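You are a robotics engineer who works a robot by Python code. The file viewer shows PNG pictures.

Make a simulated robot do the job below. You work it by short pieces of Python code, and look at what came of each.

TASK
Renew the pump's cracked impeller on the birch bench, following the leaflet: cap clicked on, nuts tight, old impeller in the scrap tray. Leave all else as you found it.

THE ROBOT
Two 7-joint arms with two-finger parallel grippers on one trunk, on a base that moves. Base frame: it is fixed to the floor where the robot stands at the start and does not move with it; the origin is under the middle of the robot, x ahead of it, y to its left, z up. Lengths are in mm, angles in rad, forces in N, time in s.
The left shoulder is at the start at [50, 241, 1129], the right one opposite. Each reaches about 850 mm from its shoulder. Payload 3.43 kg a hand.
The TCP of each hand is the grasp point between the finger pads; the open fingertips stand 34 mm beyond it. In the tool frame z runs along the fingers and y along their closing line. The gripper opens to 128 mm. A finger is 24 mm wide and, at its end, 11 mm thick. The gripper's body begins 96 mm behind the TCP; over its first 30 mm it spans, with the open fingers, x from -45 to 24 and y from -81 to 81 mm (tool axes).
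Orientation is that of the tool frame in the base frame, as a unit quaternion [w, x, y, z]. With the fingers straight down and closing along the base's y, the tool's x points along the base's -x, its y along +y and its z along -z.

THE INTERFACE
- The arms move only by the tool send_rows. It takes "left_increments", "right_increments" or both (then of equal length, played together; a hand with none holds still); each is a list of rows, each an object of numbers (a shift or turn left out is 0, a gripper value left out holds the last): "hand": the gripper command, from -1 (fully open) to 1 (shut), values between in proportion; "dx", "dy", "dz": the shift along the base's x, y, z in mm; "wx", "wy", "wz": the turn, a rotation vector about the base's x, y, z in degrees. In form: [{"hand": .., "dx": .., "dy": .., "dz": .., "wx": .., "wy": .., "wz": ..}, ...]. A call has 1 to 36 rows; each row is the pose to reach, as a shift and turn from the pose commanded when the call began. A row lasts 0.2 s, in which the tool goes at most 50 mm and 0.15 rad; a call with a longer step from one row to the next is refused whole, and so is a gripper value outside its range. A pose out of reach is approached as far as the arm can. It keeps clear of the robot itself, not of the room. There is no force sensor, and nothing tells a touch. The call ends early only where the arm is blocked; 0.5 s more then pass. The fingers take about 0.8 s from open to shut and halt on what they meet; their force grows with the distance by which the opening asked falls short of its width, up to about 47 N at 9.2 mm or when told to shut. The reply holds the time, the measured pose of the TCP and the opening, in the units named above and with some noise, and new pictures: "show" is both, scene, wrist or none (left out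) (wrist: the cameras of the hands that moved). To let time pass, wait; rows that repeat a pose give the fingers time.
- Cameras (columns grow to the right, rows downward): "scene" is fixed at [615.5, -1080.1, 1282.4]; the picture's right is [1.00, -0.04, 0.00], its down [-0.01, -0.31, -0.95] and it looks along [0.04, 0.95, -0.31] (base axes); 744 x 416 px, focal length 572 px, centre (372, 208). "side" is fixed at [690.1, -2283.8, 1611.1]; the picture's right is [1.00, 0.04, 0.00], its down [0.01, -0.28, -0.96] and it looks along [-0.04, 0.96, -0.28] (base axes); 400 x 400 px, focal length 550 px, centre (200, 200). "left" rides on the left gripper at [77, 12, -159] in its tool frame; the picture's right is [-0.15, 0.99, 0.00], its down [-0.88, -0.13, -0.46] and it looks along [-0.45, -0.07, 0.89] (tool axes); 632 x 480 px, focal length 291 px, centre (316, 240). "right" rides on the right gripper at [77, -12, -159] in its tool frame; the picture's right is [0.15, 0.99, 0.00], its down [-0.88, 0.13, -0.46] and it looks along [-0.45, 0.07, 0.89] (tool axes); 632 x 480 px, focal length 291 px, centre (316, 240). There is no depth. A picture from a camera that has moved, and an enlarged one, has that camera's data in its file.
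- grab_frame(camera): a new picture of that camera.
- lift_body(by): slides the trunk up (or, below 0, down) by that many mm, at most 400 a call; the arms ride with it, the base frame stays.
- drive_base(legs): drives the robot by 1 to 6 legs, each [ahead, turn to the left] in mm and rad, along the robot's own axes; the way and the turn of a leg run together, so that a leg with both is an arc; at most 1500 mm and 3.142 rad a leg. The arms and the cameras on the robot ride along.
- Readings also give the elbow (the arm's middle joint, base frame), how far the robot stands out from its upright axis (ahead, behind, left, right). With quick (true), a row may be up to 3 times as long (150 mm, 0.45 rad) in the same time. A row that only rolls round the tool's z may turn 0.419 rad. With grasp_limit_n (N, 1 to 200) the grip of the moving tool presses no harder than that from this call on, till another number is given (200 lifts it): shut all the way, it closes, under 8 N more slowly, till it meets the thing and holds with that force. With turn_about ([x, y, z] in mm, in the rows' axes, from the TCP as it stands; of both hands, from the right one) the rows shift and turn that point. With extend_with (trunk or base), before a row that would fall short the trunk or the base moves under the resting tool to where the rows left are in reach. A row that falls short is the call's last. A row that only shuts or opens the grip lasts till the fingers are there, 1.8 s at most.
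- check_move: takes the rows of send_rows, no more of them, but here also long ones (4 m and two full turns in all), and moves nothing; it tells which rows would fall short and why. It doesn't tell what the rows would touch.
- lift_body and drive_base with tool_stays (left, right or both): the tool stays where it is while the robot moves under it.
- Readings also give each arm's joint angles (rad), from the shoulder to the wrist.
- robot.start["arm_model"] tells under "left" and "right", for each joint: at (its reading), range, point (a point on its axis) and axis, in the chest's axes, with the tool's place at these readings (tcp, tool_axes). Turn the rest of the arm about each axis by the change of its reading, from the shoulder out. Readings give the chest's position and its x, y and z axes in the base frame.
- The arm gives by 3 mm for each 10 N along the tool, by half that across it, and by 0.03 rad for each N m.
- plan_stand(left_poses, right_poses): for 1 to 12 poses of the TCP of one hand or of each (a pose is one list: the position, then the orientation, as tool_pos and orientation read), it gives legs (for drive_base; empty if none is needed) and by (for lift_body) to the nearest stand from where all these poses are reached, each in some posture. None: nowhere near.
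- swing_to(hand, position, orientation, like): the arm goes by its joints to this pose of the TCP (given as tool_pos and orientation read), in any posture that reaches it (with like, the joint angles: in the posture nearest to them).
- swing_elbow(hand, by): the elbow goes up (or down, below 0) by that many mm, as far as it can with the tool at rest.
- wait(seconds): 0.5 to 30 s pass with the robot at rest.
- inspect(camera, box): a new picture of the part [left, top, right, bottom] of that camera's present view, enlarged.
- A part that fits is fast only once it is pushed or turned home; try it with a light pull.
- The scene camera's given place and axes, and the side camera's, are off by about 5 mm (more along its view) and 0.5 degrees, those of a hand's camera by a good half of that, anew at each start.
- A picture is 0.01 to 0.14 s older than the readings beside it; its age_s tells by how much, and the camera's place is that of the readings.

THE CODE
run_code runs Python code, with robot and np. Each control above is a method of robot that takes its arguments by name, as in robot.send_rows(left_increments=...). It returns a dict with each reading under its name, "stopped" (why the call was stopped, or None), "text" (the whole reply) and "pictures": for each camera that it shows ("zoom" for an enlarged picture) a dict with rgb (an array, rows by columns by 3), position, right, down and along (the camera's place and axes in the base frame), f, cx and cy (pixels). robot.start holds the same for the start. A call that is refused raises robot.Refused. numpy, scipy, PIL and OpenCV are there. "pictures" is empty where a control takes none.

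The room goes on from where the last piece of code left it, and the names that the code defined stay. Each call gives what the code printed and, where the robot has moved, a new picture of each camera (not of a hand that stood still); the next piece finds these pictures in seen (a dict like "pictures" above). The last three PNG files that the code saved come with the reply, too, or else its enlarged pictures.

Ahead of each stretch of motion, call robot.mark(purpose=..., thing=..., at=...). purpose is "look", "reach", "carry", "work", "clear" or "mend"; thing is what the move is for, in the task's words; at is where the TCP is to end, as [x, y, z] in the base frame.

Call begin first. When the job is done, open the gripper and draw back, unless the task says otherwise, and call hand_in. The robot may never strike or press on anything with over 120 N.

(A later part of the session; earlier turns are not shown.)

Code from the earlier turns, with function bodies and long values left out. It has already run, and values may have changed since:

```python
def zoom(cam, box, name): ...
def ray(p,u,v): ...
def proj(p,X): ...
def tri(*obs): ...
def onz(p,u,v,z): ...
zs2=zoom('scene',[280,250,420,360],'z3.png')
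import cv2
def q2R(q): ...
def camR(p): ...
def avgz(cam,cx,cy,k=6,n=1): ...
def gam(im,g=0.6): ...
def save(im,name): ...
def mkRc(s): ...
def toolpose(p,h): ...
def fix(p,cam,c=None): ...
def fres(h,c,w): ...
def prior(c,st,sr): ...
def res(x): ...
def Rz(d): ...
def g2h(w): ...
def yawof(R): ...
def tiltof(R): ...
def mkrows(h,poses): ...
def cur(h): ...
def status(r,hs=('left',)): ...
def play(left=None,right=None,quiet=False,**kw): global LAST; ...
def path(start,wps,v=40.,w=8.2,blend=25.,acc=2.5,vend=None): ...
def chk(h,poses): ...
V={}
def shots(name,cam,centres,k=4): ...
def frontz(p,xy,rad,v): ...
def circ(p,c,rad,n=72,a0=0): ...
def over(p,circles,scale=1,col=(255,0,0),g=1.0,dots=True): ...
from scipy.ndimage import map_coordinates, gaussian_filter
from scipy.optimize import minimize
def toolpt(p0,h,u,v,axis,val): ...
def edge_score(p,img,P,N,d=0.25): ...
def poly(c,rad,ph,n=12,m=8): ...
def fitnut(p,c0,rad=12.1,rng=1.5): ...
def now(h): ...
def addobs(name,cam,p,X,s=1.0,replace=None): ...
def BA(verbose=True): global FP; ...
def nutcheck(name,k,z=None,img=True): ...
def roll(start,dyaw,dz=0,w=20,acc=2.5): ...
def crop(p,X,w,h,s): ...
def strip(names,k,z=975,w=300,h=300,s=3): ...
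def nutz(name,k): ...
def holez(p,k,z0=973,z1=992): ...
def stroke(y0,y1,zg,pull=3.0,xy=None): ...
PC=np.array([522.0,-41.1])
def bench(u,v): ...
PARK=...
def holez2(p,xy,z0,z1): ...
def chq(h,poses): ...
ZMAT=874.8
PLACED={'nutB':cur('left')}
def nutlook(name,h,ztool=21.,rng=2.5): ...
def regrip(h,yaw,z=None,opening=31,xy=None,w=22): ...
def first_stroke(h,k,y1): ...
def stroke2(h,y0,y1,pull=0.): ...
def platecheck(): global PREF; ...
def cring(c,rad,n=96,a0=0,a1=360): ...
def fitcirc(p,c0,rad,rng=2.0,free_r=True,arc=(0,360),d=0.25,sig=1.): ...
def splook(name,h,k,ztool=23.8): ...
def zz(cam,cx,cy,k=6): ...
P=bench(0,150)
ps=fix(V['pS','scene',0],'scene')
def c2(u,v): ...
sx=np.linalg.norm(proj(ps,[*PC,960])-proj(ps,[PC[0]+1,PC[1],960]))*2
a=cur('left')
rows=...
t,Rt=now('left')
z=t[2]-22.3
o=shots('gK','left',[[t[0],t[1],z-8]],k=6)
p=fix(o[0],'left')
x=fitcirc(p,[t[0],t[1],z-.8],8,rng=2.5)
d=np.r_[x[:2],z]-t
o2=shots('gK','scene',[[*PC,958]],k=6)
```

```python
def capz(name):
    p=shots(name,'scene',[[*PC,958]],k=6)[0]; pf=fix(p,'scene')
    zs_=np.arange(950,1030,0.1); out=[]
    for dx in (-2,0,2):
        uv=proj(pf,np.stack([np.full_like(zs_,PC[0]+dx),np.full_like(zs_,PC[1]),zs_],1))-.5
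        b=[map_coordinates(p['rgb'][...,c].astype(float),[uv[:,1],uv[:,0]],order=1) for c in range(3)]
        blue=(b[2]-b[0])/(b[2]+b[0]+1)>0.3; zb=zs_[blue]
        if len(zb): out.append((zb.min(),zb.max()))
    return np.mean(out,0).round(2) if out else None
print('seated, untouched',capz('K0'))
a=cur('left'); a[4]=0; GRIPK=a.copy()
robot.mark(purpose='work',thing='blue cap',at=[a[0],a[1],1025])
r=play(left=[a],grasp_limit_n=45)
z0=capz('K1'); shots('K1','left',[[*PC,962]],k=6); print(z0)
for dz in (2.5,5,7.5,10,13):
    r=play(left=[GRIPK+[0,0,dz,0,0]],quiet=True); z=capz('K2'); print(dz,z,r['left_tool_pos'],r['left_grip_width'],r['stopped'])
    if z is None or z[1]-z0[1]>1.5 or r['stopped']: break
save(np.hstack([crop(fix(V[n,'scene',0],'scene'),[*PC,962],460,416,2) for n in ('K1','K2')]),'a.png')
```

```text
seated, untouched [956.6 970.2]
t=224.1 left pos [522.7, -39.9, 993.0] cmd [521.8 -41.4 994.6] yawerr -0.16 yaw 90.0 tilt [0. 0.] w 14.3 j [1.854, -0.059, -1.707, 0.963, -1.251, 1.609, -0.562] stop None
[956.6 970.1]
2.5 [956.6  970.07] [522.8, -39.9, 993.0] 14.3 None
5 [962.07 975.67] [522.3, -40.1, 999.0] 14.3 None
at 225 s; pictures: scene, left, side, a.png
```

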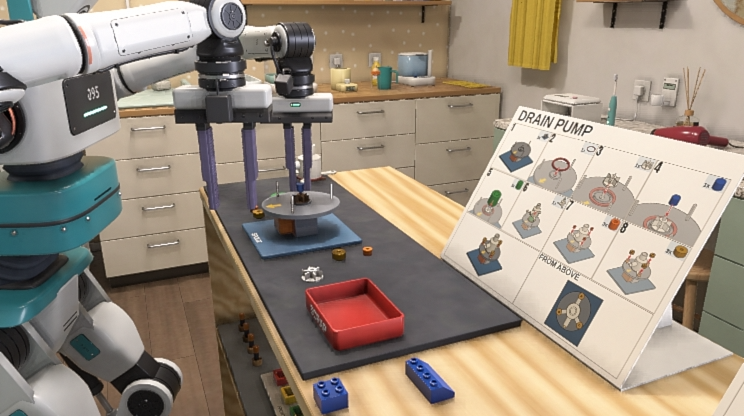

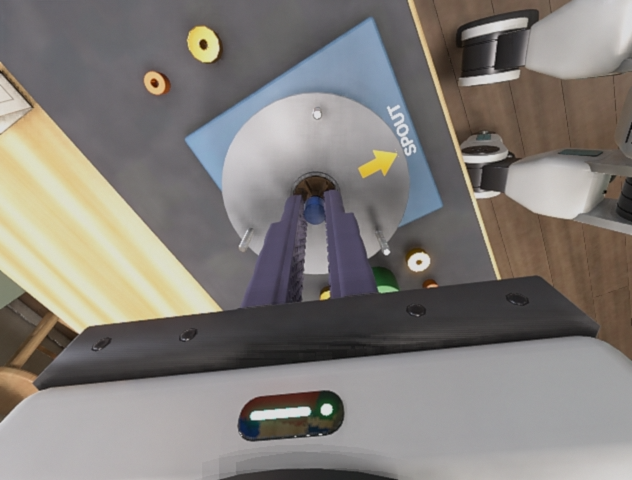

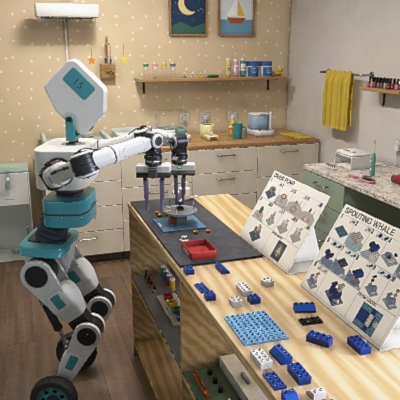

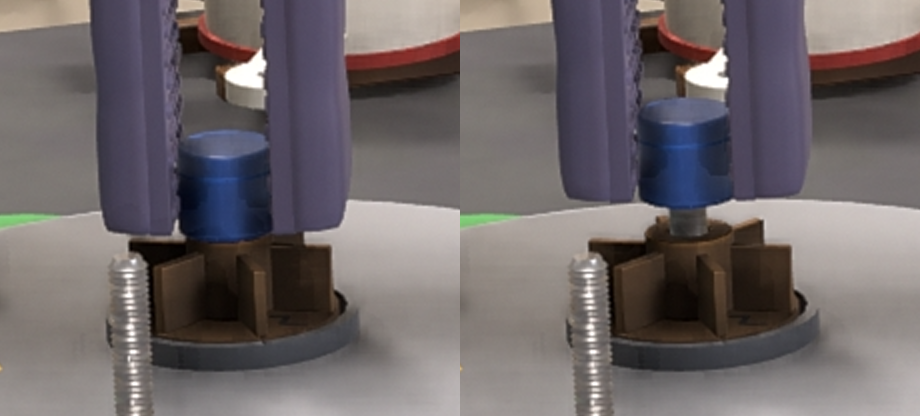

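```python
p=fix(V['gK','left',0],'left'); zt=toolpose(V['gK','left',0],'left')[0][2]-994.6+956
T=np.array([onz(p,u,v+32,zt)[:2] for u,v in ((250,42),(388,45),(447,183),(187,178),(252,290),(380,286))]); c=T.mean(0); T-=c
print(c,np.linalg.norm(T,axis=1),np.degrees(np.arctan2(T[:,1],T[:,0]))%60)
ph=np.mean(np.degrees(np.arctan2(T[:,1],T[:,0]))%60); YO=ph-30-90; print(YO)
a=cur('left'); b=cur('right')
L=path(a,[[a[0],a[1],1035,90,0],[500,190,1040,90,0]],v=30,blend=20,acc=3)
Rr_=[b]*6+path(b,[[521.3,-42.3,1035,YO,42],[521.3,-42.3,981,YO,42]],v=28,blend=25,acc=3)
print(len(L),len(Rr_))
robot.mark(purpose='reach',thing='old cracked impeller',at=[*PC,981])
r=play(left=L,right=Rr_)
t,Rt=now('right'); z=t[2]-23
o=shots('gO','right',[[t[0],t[1],z-5]],k=6); p=fix(o[0],'right')
x=fitcirc(p,[t[0],t[1],z],7,rng=2.); d=np.r_[x[:2],z]-t; print(x,d,Rt.T@d)
o2=shots('gO','scene',[[*PC,958]],k=6)
save(np.hstack([over(p,[([x[0],x[1],z],x[2],24)],g=.7)[32:448],crop(fix(o2[0],'scene'),[*PC,958],560,416,2)]),'a.png')
```

```text
[522.3  -42.48] [18.14 18.03 15.89 15.91 17.58 16.91] [47.48 54.15 47.27 53.86 53.73 49.41]
-69.01844604338794
12 20
t=229.4 left pos [500.5, 190.2, 1038.5] cmd [ 500.  190. 1040.] yawerr -0.16 yaw 90.0 tilt [0.08 0.08] w 14.3 j [1.993, 0.613, -1.73, 1.484, -1.236, 1.689, -0.707] stop None
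t=229.4 right pos [522.6, -41.1, 981.6] cmd [521.3 -42.3 981. ] yawerr 0.21 yaw -69.0 tilt [0.13 0.19] w 41.6 j [1.857, 0.209, -1.731, 1.243, -1.274, 1.566, -0.93] stop None
right actual [521.52 -41.51 981.85] err [0.22 0.79 0.85] yawerr 0.10 tilt [0.09 0.1 ]
[521.3  -40.46   7.03] [ -0.22   1.05 -23.  ] [ 1.03  0.12 23.  ]
at 229 s; pictures: scene, right, left, side, a.png
```

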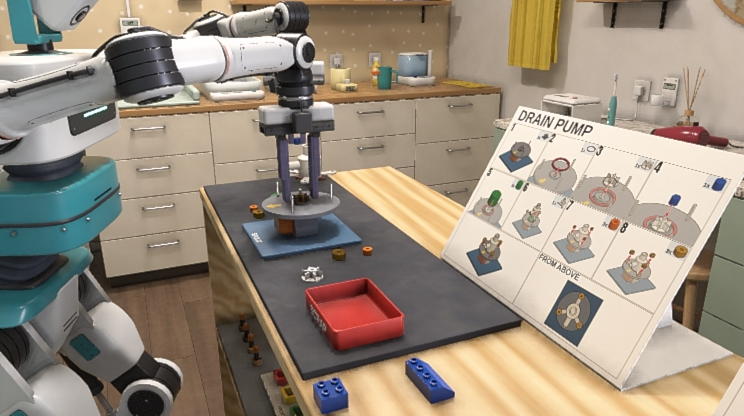

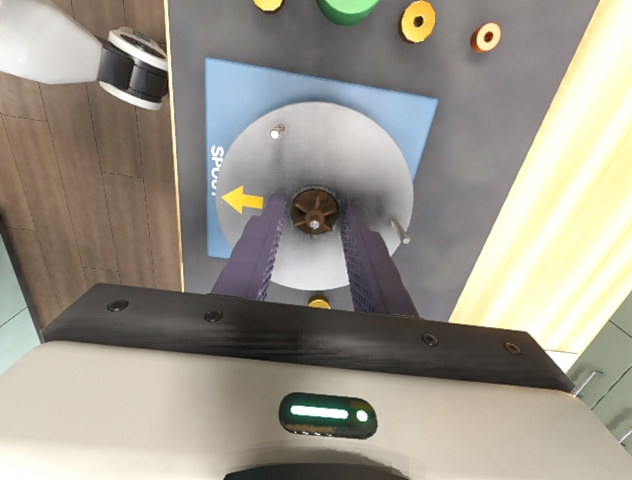

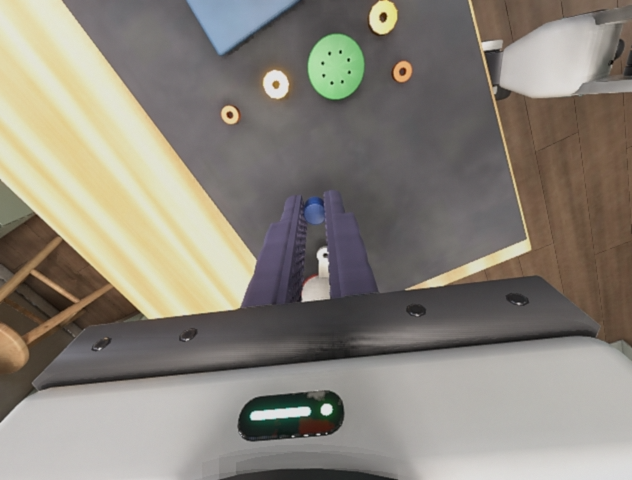

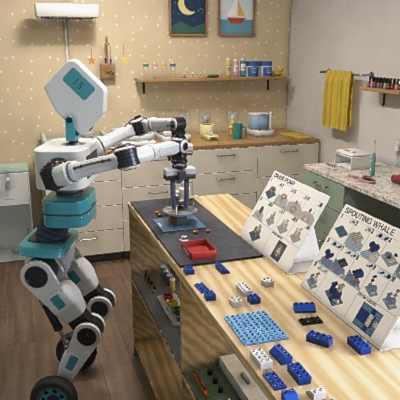

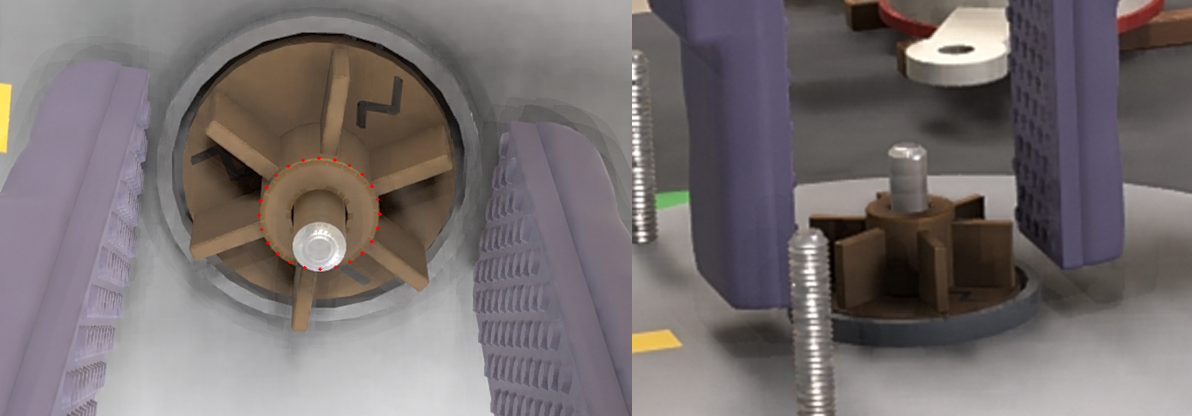

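```python
o=shots('T','scene',[[615,-375,890]],k=4.5); pf=fix(o[0],'scene'); save(o[0]['rgb'],'a.png')
zs2f=fix(zs2,'scene')
B_=np.array([onz(zs2f,u,v,ZMAT)[:2] for u,v in ((208,222),(318,379),(573,320))]); print(B_)
for hgt in (26,28,30,32):
    T=np.array([onz(zs2f,u,v,ZMAT+hgt)[:2] for u,v in ((204,149),(313,310),(578,247),(432,105))]); print(hgt,T.ravel(),T.mean(0))
pI=fix(V['pA2','right',0],'right'); save(gam(pI['rgb'],1.3),'b.png')
```

```text
[[ 548.69 -339.36]
 [ 592.78 -450.94]
 [ 681.99 -418.32]]
26 [ 547.64 -329.1   591.83 -450.17  684.   -413.11  636.68 -295.28] [ 615.03 -371.92]
28 [ 547.99 -333.11  591.95 -453.54  683.63 -416.67  636.56 -299.47] [ 615.03 -375.7 ]
30 [ 548.35 -337.12  592.06 -456.9   683.26 -420.24  636.44 -303.66] [ 615.03 -379.48]
32 [ 548.7  -341.13  592.18 -460.27  682.89 -423.8   636.32 -307.85] [ 615.02 -383.26]
at 229 s; pictures: a.png, b.png
```

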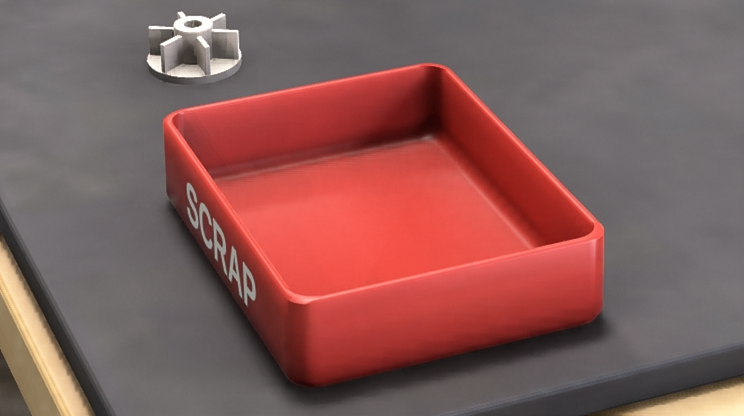

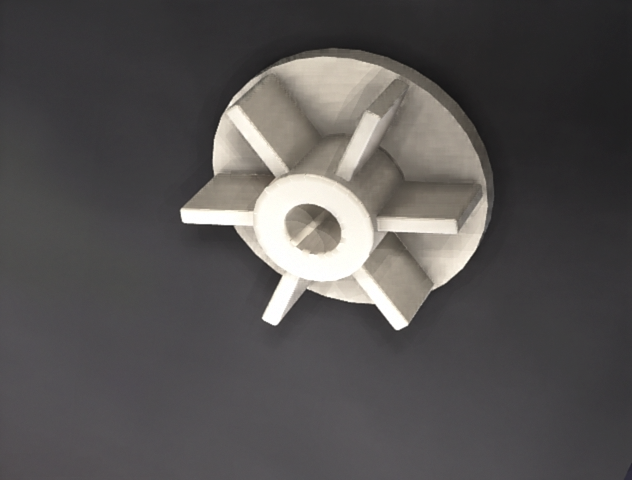

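```python
T=np.array([onz(pI,u,v,888.8)[:2] for u,v in ((233,110),(374,115),(457,226),(401,325),(269,321),(182,215))]); c=T.mean(0); T-=c
angN=np.degrees(np.arctan2(T[:,1],T[:,0]))%60; print(c,onz(pI,313,229,890.8),np.linalg.norm(T,axis=1),angN)
a=cur('right'); a[4]=0; GRIPO=a.copy()
robot.mark(purpose='carry',thing='old cracked impeller',at=[611,-370,916])
r=play(right=[a]+path(a,[a+[0,0,14,0,0]],v=7,acc=1),grasp_limit_n=20)
o2=shots('uO','scene',[[*PC,958]],k=6); o=shots('uO','right',[[*PC,965]],k=6)
save(np.hstack([gam(o[0]['rgb'],.7)[32:448],crop(fix(o2[0],'scene'),[*PC,962],560,416,2)]),'a.png')
```

```text
[ 549.05 -230.34] [ 549.07 -230.46  890.8 ] [15.87 16.1  16.12 15.88 16.16 16.11] [50.37 50.2  50.79 50.24 50.38 50.46]
t=231.8 right pos [522.0, -42.3, 996.6] cmd [521.3 -42.3 995. ] yawerr 0.05 yaw -69.0 tilt [0.29 0.22] w 28.7 j [1.878, 0.206, -1.717, 1.229, -1.262, 1.592, -0.937] stop None
at 232 s; pictures: scene, right, side, a.png
```

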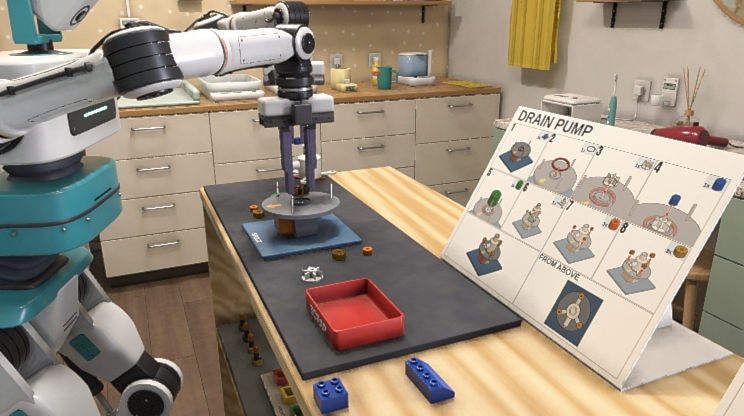

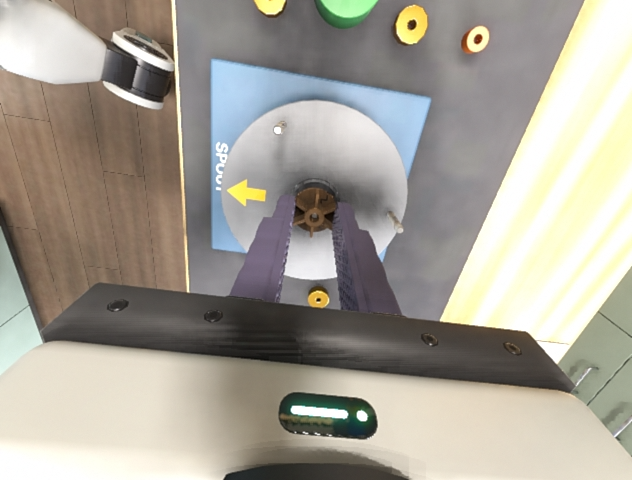

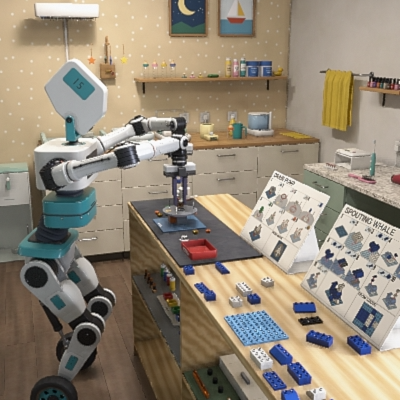

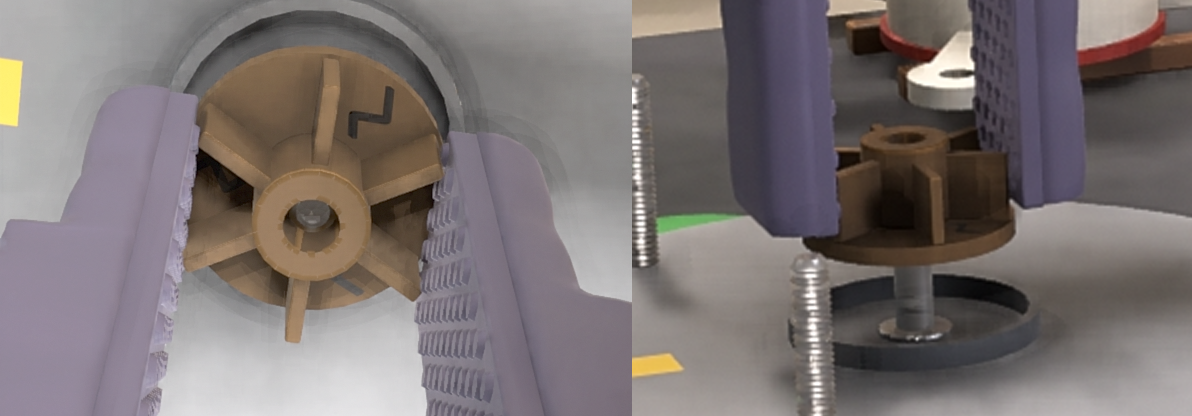

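```python
a=cur('right'); P=np.array([611,-370.])
rows=path(a,[[a[0],a[1],1040,YO,0],[560,-190,1030,YO,0],[*P,985,-69.6,0],[*P,928,-69.6,0],[*P,916.2,-69.6,0]],v=28,blend=[22,50,28,5],acc=3)
print(len(rows),chq('right',rows))
r=play(right=rows)
t,Rt=now('right')
o=shots('pO','right',[[*P,885]],k=3.5); o2=shots('pO','scene',[[*PC,955]],k=6)
save(np.hstack([gam(o[0]['rgb'],.8)[32:448],crop(fix(o2[0],'scene'),[*PC,955],560,416,2)]),'a.png')
```

```text
19 every row is in reach
t=236.0 right pos [612.4, -368.7, 916.0] cmd [ 611.  -370.   916.2] yawerr 0.22 yaw -69.6 tilt [ 0.12 -0.22] w 28.7 j [1.702, 0.613, -1.799, 0.813, -1.393, 1.534, -1.747] stop None
right actual [ 612.05 -370.08  916.28] err [ 1.05 -0.08  0.08] yawerr 0.21 tilt [ 0.16 -0.31]
at 236 s; pictures: scene, right, side, a.png
```

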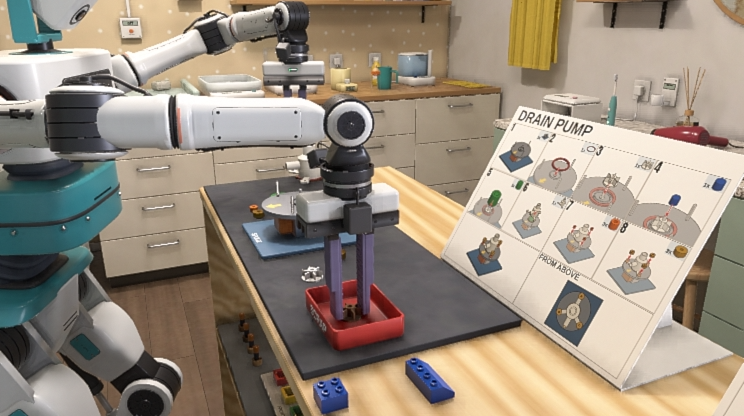

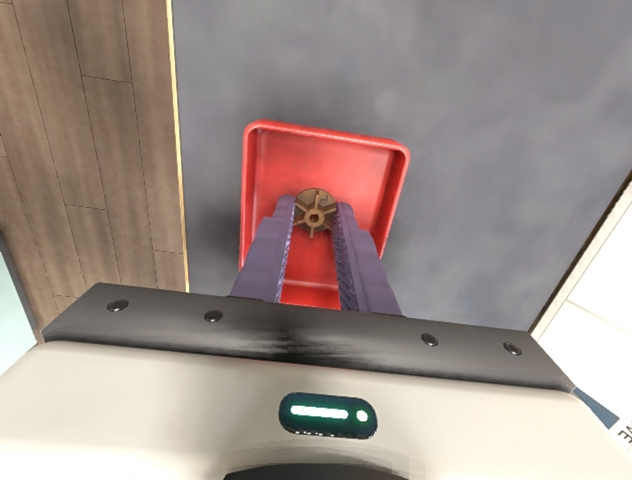

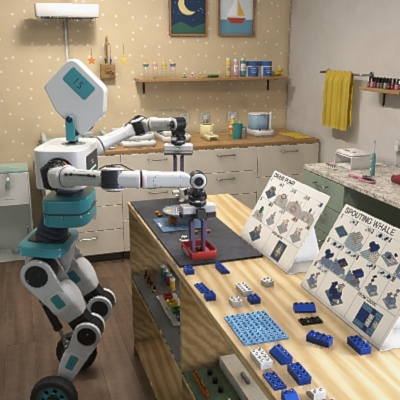

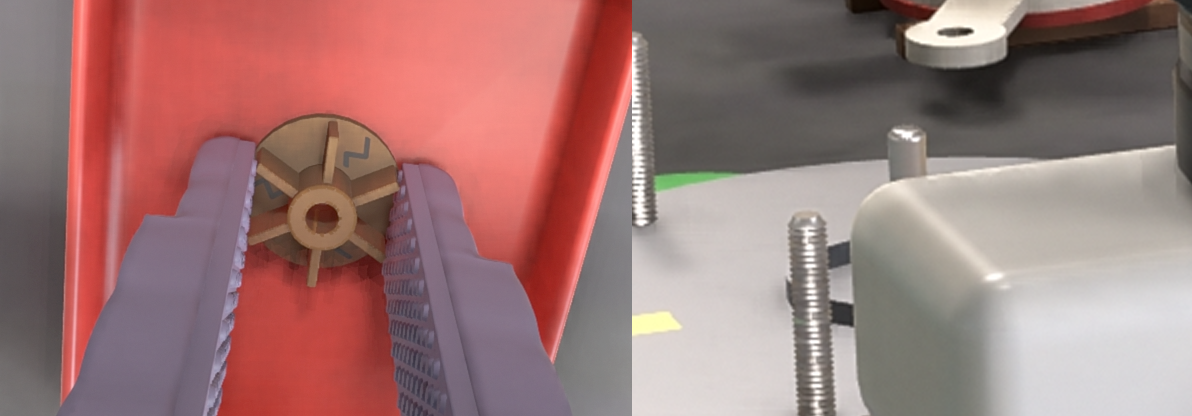

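```python
a=cur('right'); a[4]=43; PN=np.array([549.2,-230.8])
robot.mark(purpose='reach',thing='new impeller',at=[*PN,913.8])
rows=[a]+path(a,[[a[0],a[1],972,-69.6,43],[*PN,965,-69.6,43],[*PN,913.8,-69.6,43]],v=24,blend=[22,22],acc=3)
r=play(right=rows)
t,Rt=now('right'); z=t[2]-23
o=shots('gN','right',[[t[0],t[1],z-5]],k=6); p=fix(o[0],'right')
x=fitcirc(p,[t[0],t[1],z],3.35,rng=2.5); d=np.r_[x[:2],z]-t; print(x,d,Rt.T@d)
o2=shots('gN','scene',[[*PN,885]],k=6)
save(np.hstack([over(p,[([x[0],x[1],z],x[2],16)],g=1.2)[32:448],crop(fix(o2[0],'scene'),[*PN,885],560,416,1.7)]),'a.png')
```

```text
t=239.8 right pos [550.5, -229.6, 912.3] cmd [ 549.2 -230.8  913.8] yawerr 0.06 yaw -69.6 tilt [0.07 0.09] w 42.6 j [1.761, 0.63, -1.81, 1.356, -1.393, 1.48, -1.227] stop None
right actual [ 550.55 -230.38  912.89] err [ 1.35  0.42 -0.91] yawerr -0.13 tilt [0.02 0.02]
[ 551.67 -231.7     3.38] [  1.12  -1.31 -23.  ] [-1.62  0.59 23.  ]
at 240 s; pictures: scene, right, side, a.png
```

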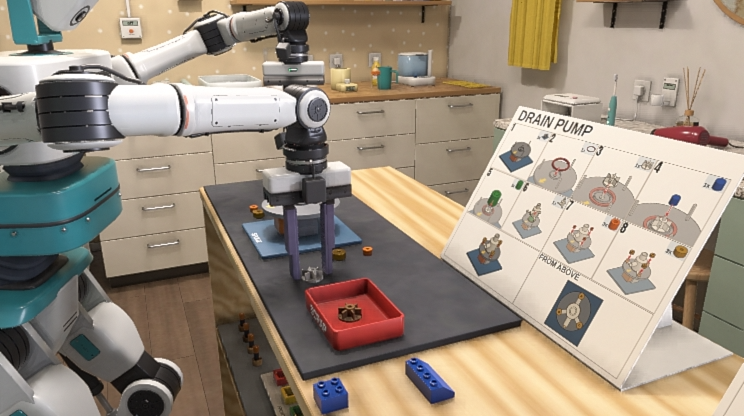

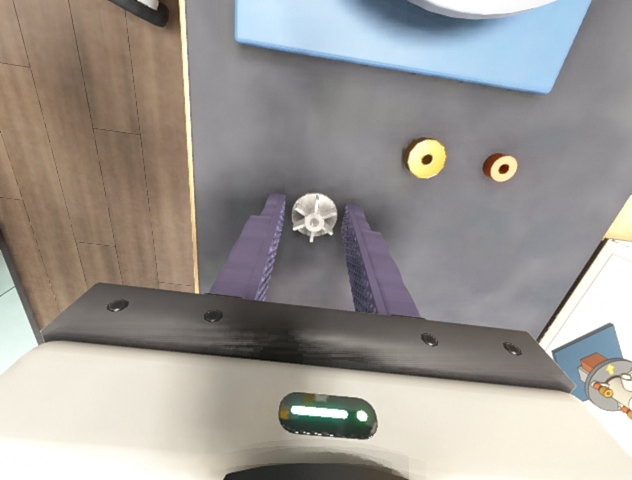

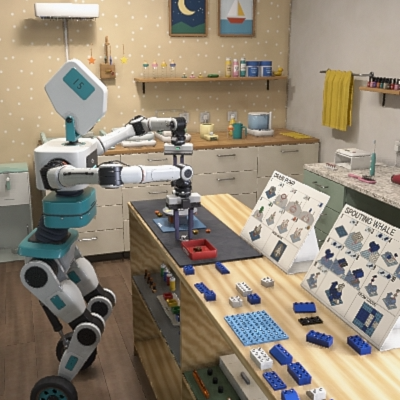

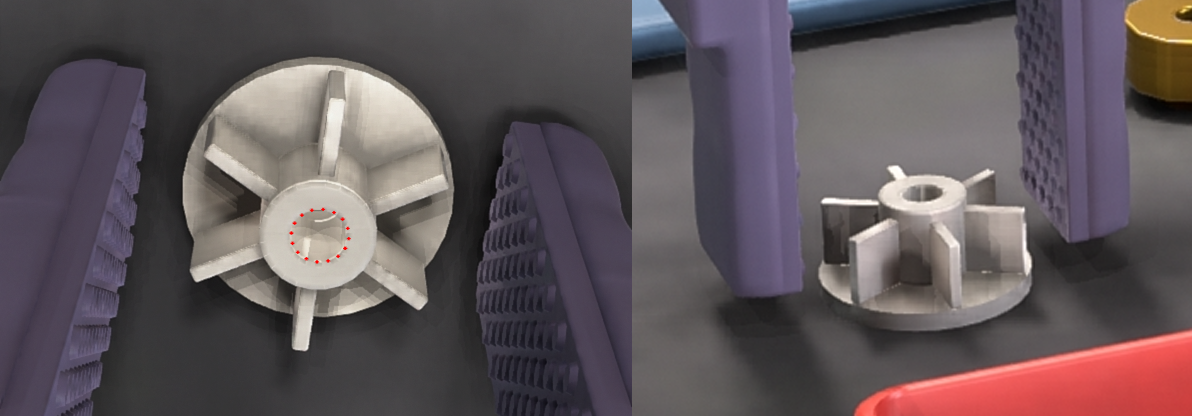

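```python
a=cur('right')+[0.9,-1.1,0.4,0,0]; g=a.copy(); g[4]=0; GRIPN=g.copy()
robot.mark(purpose='carry',thing='new impeller',at=[*PC,981])
H=np.array([521.2,-41.5])
rows=[a,g]+path(g,[[g[0],g[1],1000,-69.6,0],[532,-130,1040,-69.6,0],[*H,1036,-69.6,0],[*H,1013,-69.6,0]],v=24,blend=[40,35,12],acc=3)
r=play(right=rows,grasp_limit_n=16)
t,Rt=now('right')
o=shots('hN','right',[[t[0],t[1],t[2]-42]],k=6); o2=shots('hN','scene',[[*PC,968]],k=6)
save(np.hstack([gam(o[0]['rgb'],1)[:],cv2.resize(crop(fix(o2[0],'scene'),[*PC,968],560,416,2),(646,480))]),'a.png')
```

```text
t=244.9 right pos [521.4, -41.6, 1013.8] cmd [ 521.2  -41.5 1013. ] yawerr -0.04 yaw -69.6 tilt [0. 0.] w 28.5 j [1.911, 0.192, -1.717, 1.199, -1.232, 1.62, -0.935] stop None
right actual [ 520.58  -41.1  1013.09] err [-0.62  0.4   0.09] yawerr -0.09 tilt [0.05 0.04]
at 245 s; pictures: scene, right, side, a.png
```

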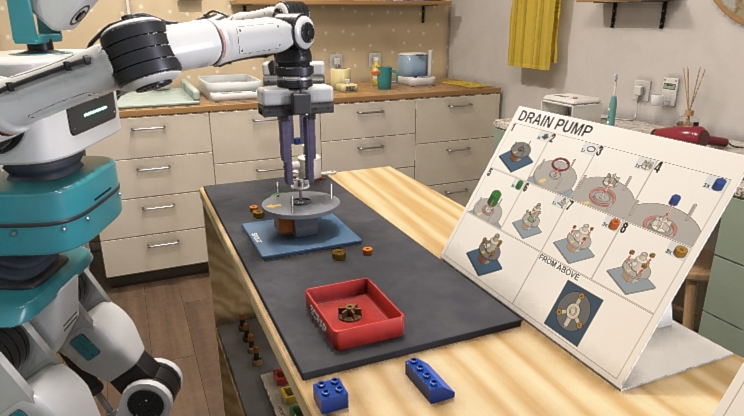

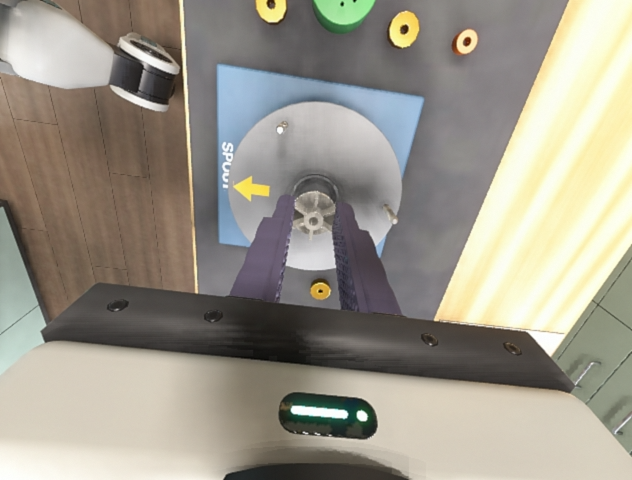

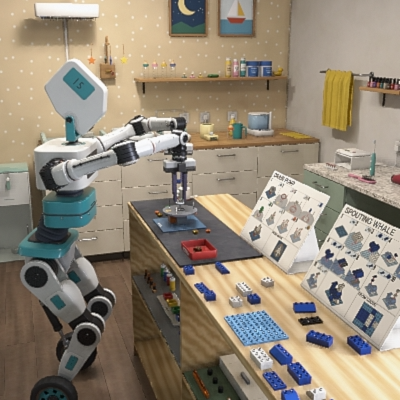

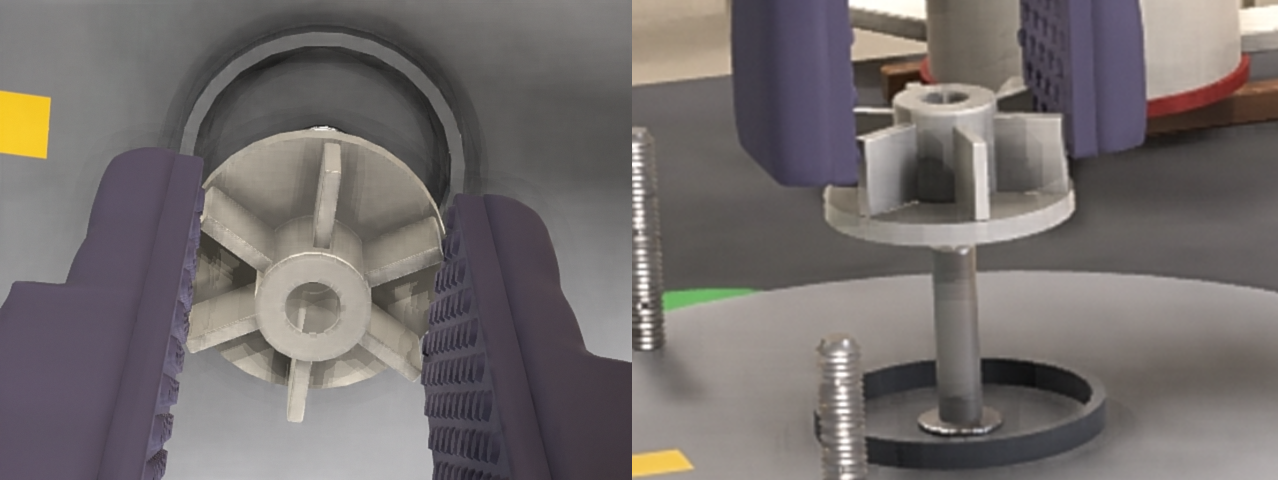

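```python
def fitmulti(p,c0,rings,rng=2.5,d=0.25,sig=1.):
    """rings: list of (z,radius,arc0,arc1); common centre"""
    img=gaussian_filter(p['rgb'].astype(float),(sig,sig,0))
    def f(x): return -np.concatenate([edge_score(p,img,*cring([x[0],x[1],z],rad,max(12,int((a1-a0)/4)),a0,a1),d=d) for z,rad,a0,a1 in rings]).mean()
    G=[(f([c0[0]+dx,c0[1]+dy]),[c0[0]+dx,c0[1]+dy]) for dx in np.arange(-rng,rng+.01,.25) for dy in np.arange(-rng,rng+.01,.25)]
    x=np.array(min(G,key=lambda a:a[0])[1]); s=minimize(f,x,method='Nelder-Mead',options=dict(initial_simplex=np.vstack([x,x+np.diag([.15,.15])]),xatol=.01,fatol=1e-4))
    return s.x
def shifted(p,h,ztcp):
    q=fix(p,h); t,Rt=toolpose(p,h); q['position']=q['position']+[0,0,ztcp-t[2]]; return q,np.r_[t[:2],ztcp],Rt
# reference: old impeller sitting on the shaft
q,t,Rt=shifted(V['gO','right',0],'right',958.2+23); cd=yawof(Rt)+180
hub=fitmulti(q,t,[(958.0,7.0,0,360)]); ring=fitcirc(q,[t[0],t[1],945.1],20,arc=(cd-80,cd+80)); ring2=fitmulti(q,t,[(945.1,20,cd-75,cd+75),(945.1,18.2,cd-75,cd+75)])
print('ref hub',hub,'ring',ring,ring2,'hub-ring',hub-ring2)
imr=over(q,[([*hub,958],7,24),([*ring2,945.1],20),([*ring2,945.1],18.2)],g=.8)
q,t,Rt=shifted(V['hN','right',0],'right',988.8+23)
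hub=fitmulti(q,t,[(988.6,7.0,0,360),(988.8,3.35,0,360)]); ring2=fitmulti(q,t,[(945.1,20,cd-75,cd+75),(945.1,18.2,cd-75,cd+75)])
print('now hub',hub,'ring',ring2,'hub-ring',hub-ring2,'hub in tool',Rt.T@(np.r_[hub,988.8]-t))
save(np.hstack([imr,over(q,[([*hub,988.6],7,24),([*hub,972.8],17),([*ring2,945.1],20),([*ring2,945.1],18.2)])]),'a.png')
```

```text
ref hub [521.35 -40.52] ring [521.44 -40.7   18.09] [521.49 -40.75] hub-ring [-0.14  0.22]
now hub [520.5  -41.91] ring [521.04 -40.68] hub-ring [-0.54 -1.23] hub in tool [-0.74 -0.39 23.  ]
at 245 s; pictures: a.png
```

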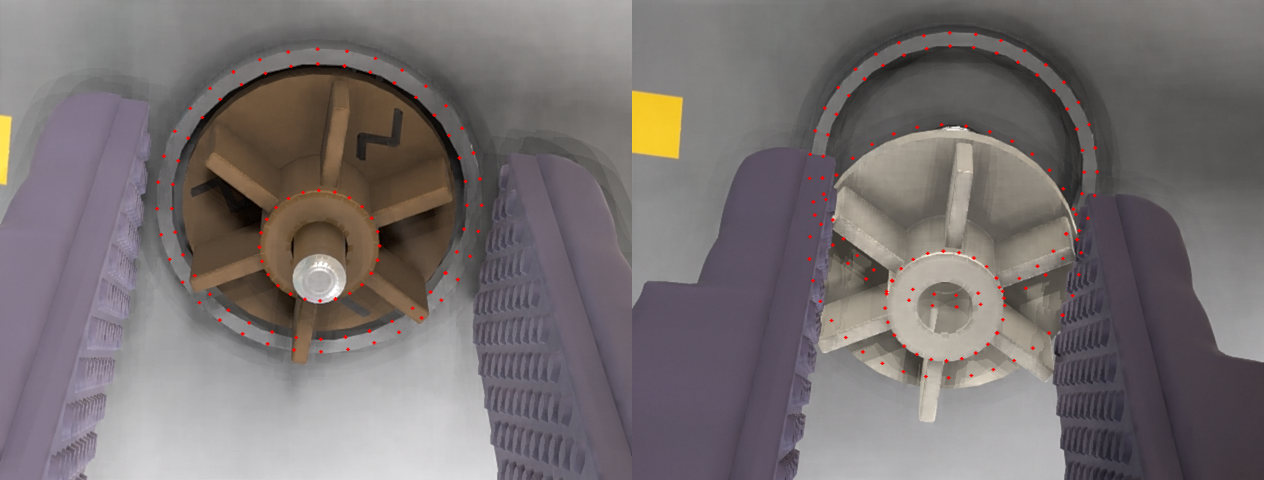

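```python
a=cur('right'); e=a+[0.55,1.25,0,0,0]
r=play(right=[e+[0,0,-1.5,0,0],e+[0,0,-4,0,0],e+[0,0,-6.5,0,0],e+[0,0,-8.6,0,0]])
o2=shots('hN2','scene',[[*PC,968]],k=6); t,Rt=now('right'); o=shots('hN2','right',[[t[0],t[1],t[2]-42]],k=6)
save(np.hstack([crop(fix(V[n,'scene',0],'scene'),[*PC,968],400,416,2) for n in ('hN','hN2')]+[o[0]['rgb'][32:448,116:516]]),'a.png')
```

```text
t=246.1 right pos [520.8, -39.8, 1004.7] cmd [ 521.8  -40.2 1004.4] yawerr -0.04 yaw -69.6 tilt [0. 0.] w 28.5 j [1.895, 0.188, -1.723, 1.201, -1.239, 1.606, -0.934] stop None
right actual [ 520.48  -38.76 1003.77] err [-1.27  1.49 -0.63] yawerr -0.07 tilt [-0.18  0.01]
at 246 s; pictures: scene, right, side, a.png
```

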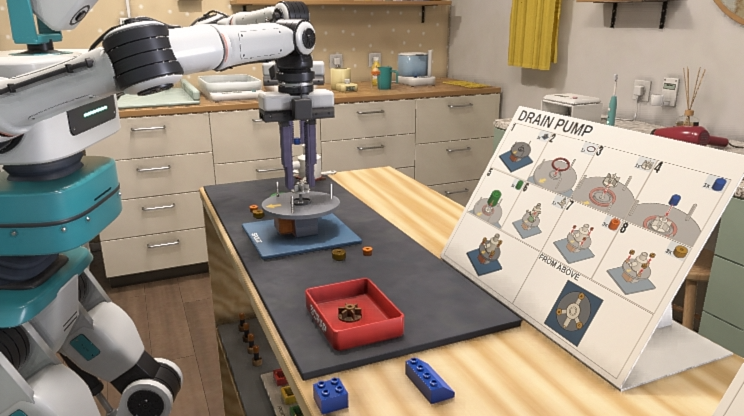

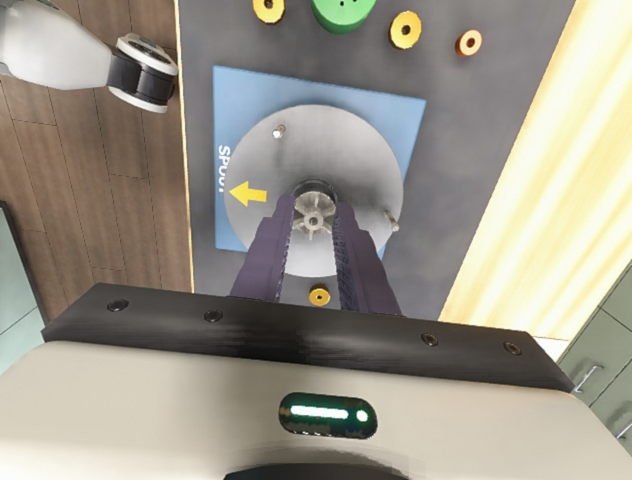

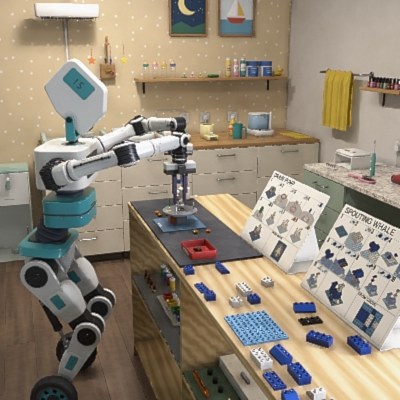

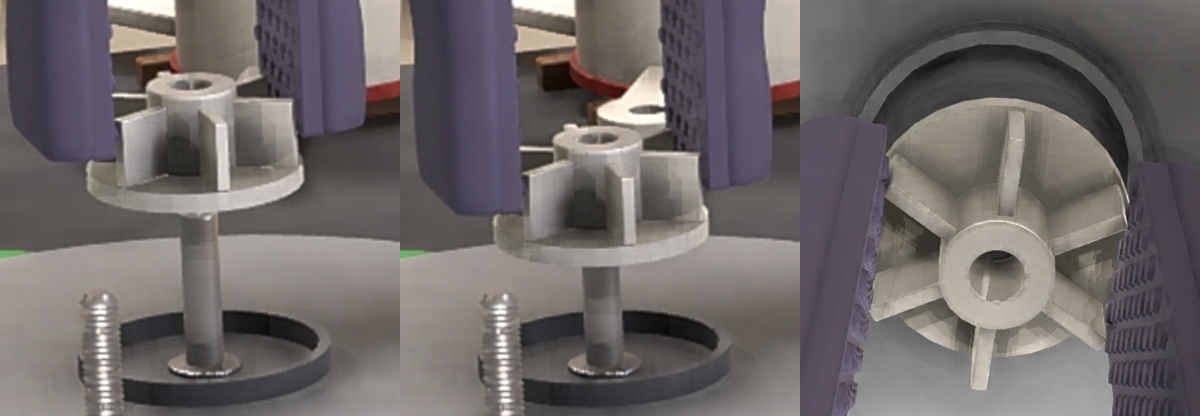

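```python
a=cur('right'); e=a.copy(); e[2]=982.0
r=play(right=path(a,[e],v=6,acc=1.5))
o2=shots('hN3','scene',[[*PC,958]],k=6); t,Rt=now('right'); o=shots('hN3','right',[[t[0],t[1],t[2]-28]],k=6)
save(np.hstack([crop(fix(V[n,'scene',0],'scene'),[*PC,955],400,300,2) for n in ('gO','hN3')]+[o[0]['rgb'][70:370,116:516]]),'a.png')
```

```text
t=247.5 right pos [521.4, -39.3, 982.5] cmd [521.8 -40.2 982. ] yawerr -0.04 yaw -69.6 tilt [0.07 0.09] w 28.5 j [1.862, 0.199, -1.737, 1.229, -1.264, 1.567, -0.922] stop None
right actual [521.38 -38.34 983.26] err [-0.37  1.91  1.26] yawerr -0.01 tilt [0.01 0.04]
at 248 s; pictures: scene, right, side, a.png
```

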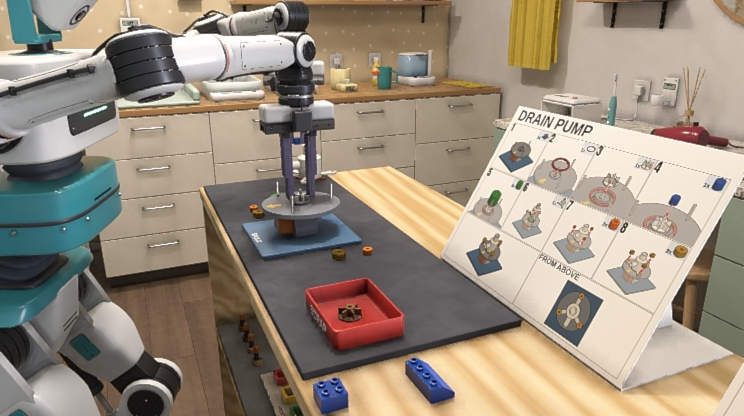

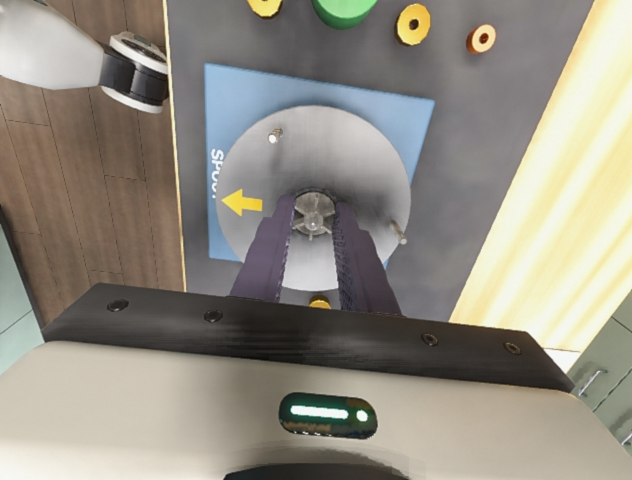

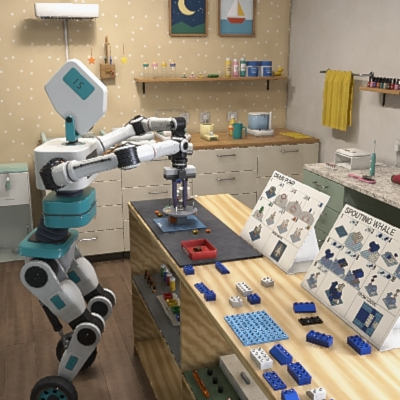

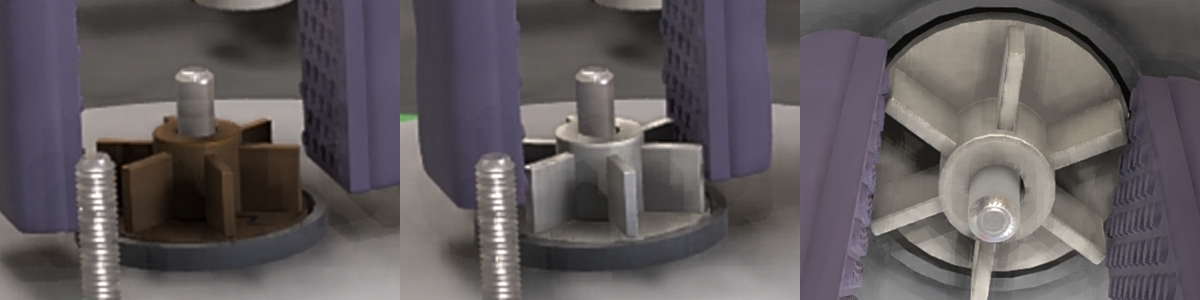

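```python
a=cur('right'); a[4]=42; b=cur('left')
robot.mark(purpose='carry',thing='blue cap',at=list(GRIPK[:3]))
Rr_=[a]+path(a,[[a[0],a[1],1035,-69.6,42],[635,-220,1030,-65,28]],v=28,blend=22,acc=3)
L=[b]*6+path(b,[[521.8,-41.4,1040,90,0],[521.8,-41.4,1008.2,90,0]],v=28,blend=18,acc=3)
r0=play(right=Rr_[:1],quiet=True)
r=play(left=L[1:],right=Rr_[1:])
t,Rt=now('left')
o=shots('hK','left',[[t[0],t[1],t[2]-42]],k=6); print(capz('hK'))
save(np.hstack([gam(o[0]['rgb'],.8)[32:448],crop(fix(V['hK','scene',0],'scene'),[*PC,968],560,416,2)]),'a.png')
```

```text
t=252.6 left pos [520.9, -41.1, 1007.5] cmd [ 521.8  -41.4 1008.2] yawerr -0.16 yaw 90.0 tilt [0.08 0.08] w 14.3 j [1.89, -0.072, -1.723, 0.939, -1.213, 1.623, -0.574] stop None
t=252.6 right pos [636.4, -221.0, 1031.1] cmd [ 635. -220. 1030.] yawerr 0.07 yaw -65.0 tilt [-0.13  0.22] w 28.3 j [1.841, 0.194, -1.74, 0.468, -1.346, 1.758, -1.735] stop None
left actual [ 522.33  -43.4  1008.59] err [ 0.53 -2.    0.39] yawerr 0.07 tilt [ 0.01 -0.01]
[970.6 984. ]
at 253 s; pictures: scene, right, left, side, a.png
```

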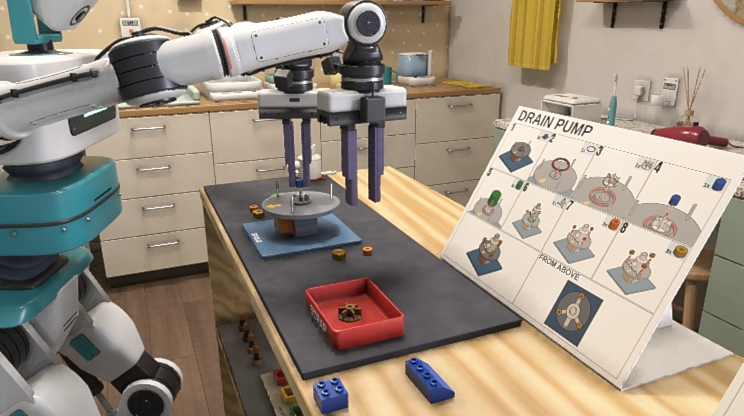

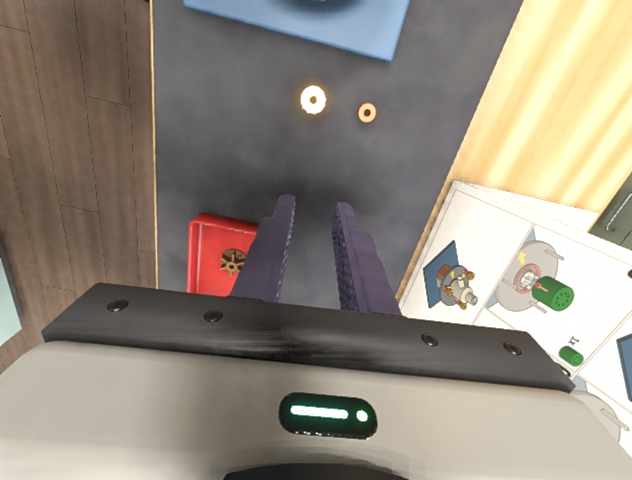

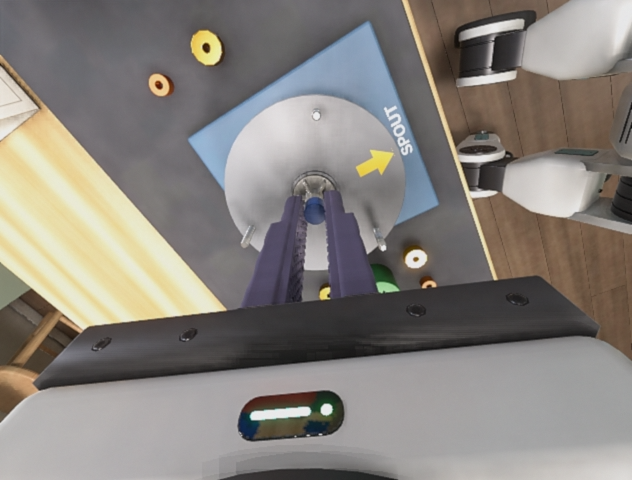

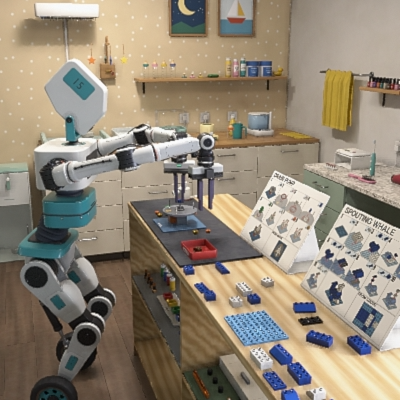

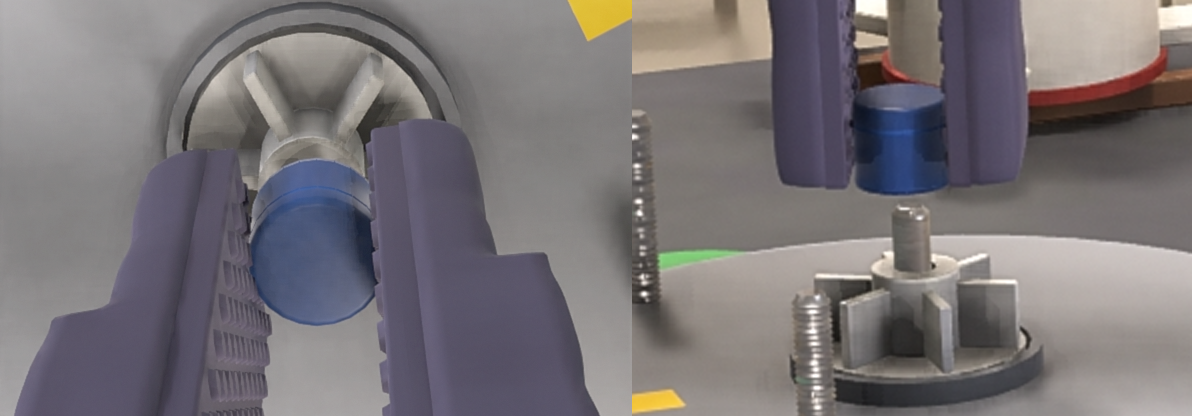

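```python
def ringoff(p,h,ztcp,rings=None,half=70):
    q,t,Rt=shifted(p,h,ztcp); cd=yawof(Rt)+180
    c=fitmulti(q,t,[(945.1,20,cd-half,cd+half),(945.1,18.2,cd-half,cd+half)],rng=3)
    return c-t[:2],over(q,[([*c,945.1],20),([*c,945.1],18.2)],g=.8),(q,t,Rt)
d0,im0,(q0,t0,R0_)=ringoff(V['K1','left',0],'left',994.6,half=55); d1,im1,(q1,t1,R1_)=ringoff(V['hK','left',0],'left',1008.6)
c0=fitmulti(q0,t0,[(958.9,8,200,340),(971.3,8,20,160)])-t0[:2]; c1=fitmulti(q1,t1,[(972.9,8,200,340),(985.3,8,20,160)])-t1[:2]
print('ring rel tcp: ref',d0,'now',d1,'need move',d1-d0,' cap rel tcp',c0,c1)
save(np.hstack([im0,im1]),'a.png')
```

```text
ring rel tcp: ref [-0.04 -0.84] now [0.64 0.3 ] need move [0.67 1.13]  cap rel tcp [ 0.04 -0.64] [ 0.03 -0.56]
at 253 s; pictures: a.png
```

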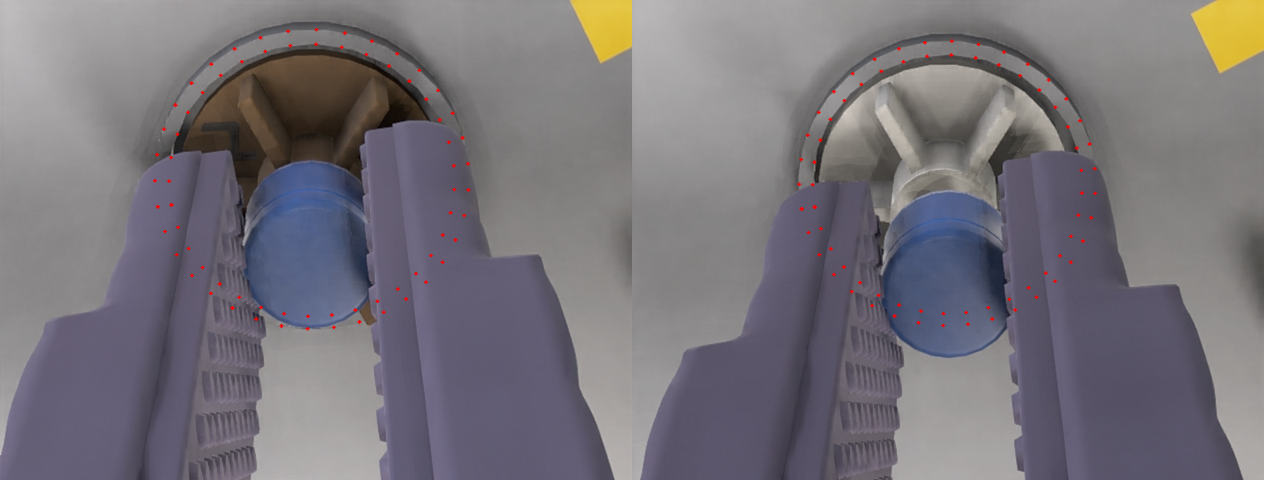

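```python
robot.mark(purpose='work',thing='blue cap',at=[522.6,-40.4,990])
a=cur('left'); e=a+[0.8,1.0,0,0,0]
r=play(left=[e+[0,0,-1.5,0,0],e+[0,0,-4,0,0],e+[0,0,-6.5,0,0],e+[0,0,-9,0,0]])
z=capz('K3'); print(z)
if z[1]<984-7.8:
    a=cur('left'); e=a.copy(); e[2]=989.0
    r=play(left=path(a,[e],v=3,acc=1))
    print(capz('K4'))
    t,Rt=now('left')
    save(np.hstack([crop(fix(V[n,'scene',0],'scene'),[*PC,962],400,360,2) for n in ('K1','K3','K4')]),'a.png')
else:
    save(np.hstack([crop(fix(V[n,'scene',0],'scene'),[*PC,962],400,360,2) for n in ('K1','K3')]),'a.png')
```

```text
t=253.7 left pos [522.0, -40.8, 997.9] cmd [522.6 -40.4 999.2] yawerr -0.16 yaw 90.0 tilt [0.08 0.08] w 14.3 j [1.878, -0.061, -1.73, 0.962, -1.22, 1.606, -0.567] stop None
[962.   975.47]
t=255.0 left pos [522.8, -40.3, 993.4] cmd [522.6 -40.4 989. ] yawerr -0.16 yaw 90.0 tilt [ 0.16 -0.  ] w 14.3 j [1.868, -0.061, -1.733, 0.965, -1.227, 1.595, -0.565] stop None
[956.6  970.07]
left actual [522.19 -41.48 994.93] err [-0.41 -1.08  5.93] yawerr 0.05 tilt [ 0.1  -0.07]
at 255 s; pictures: scene, left, side, a.png
```

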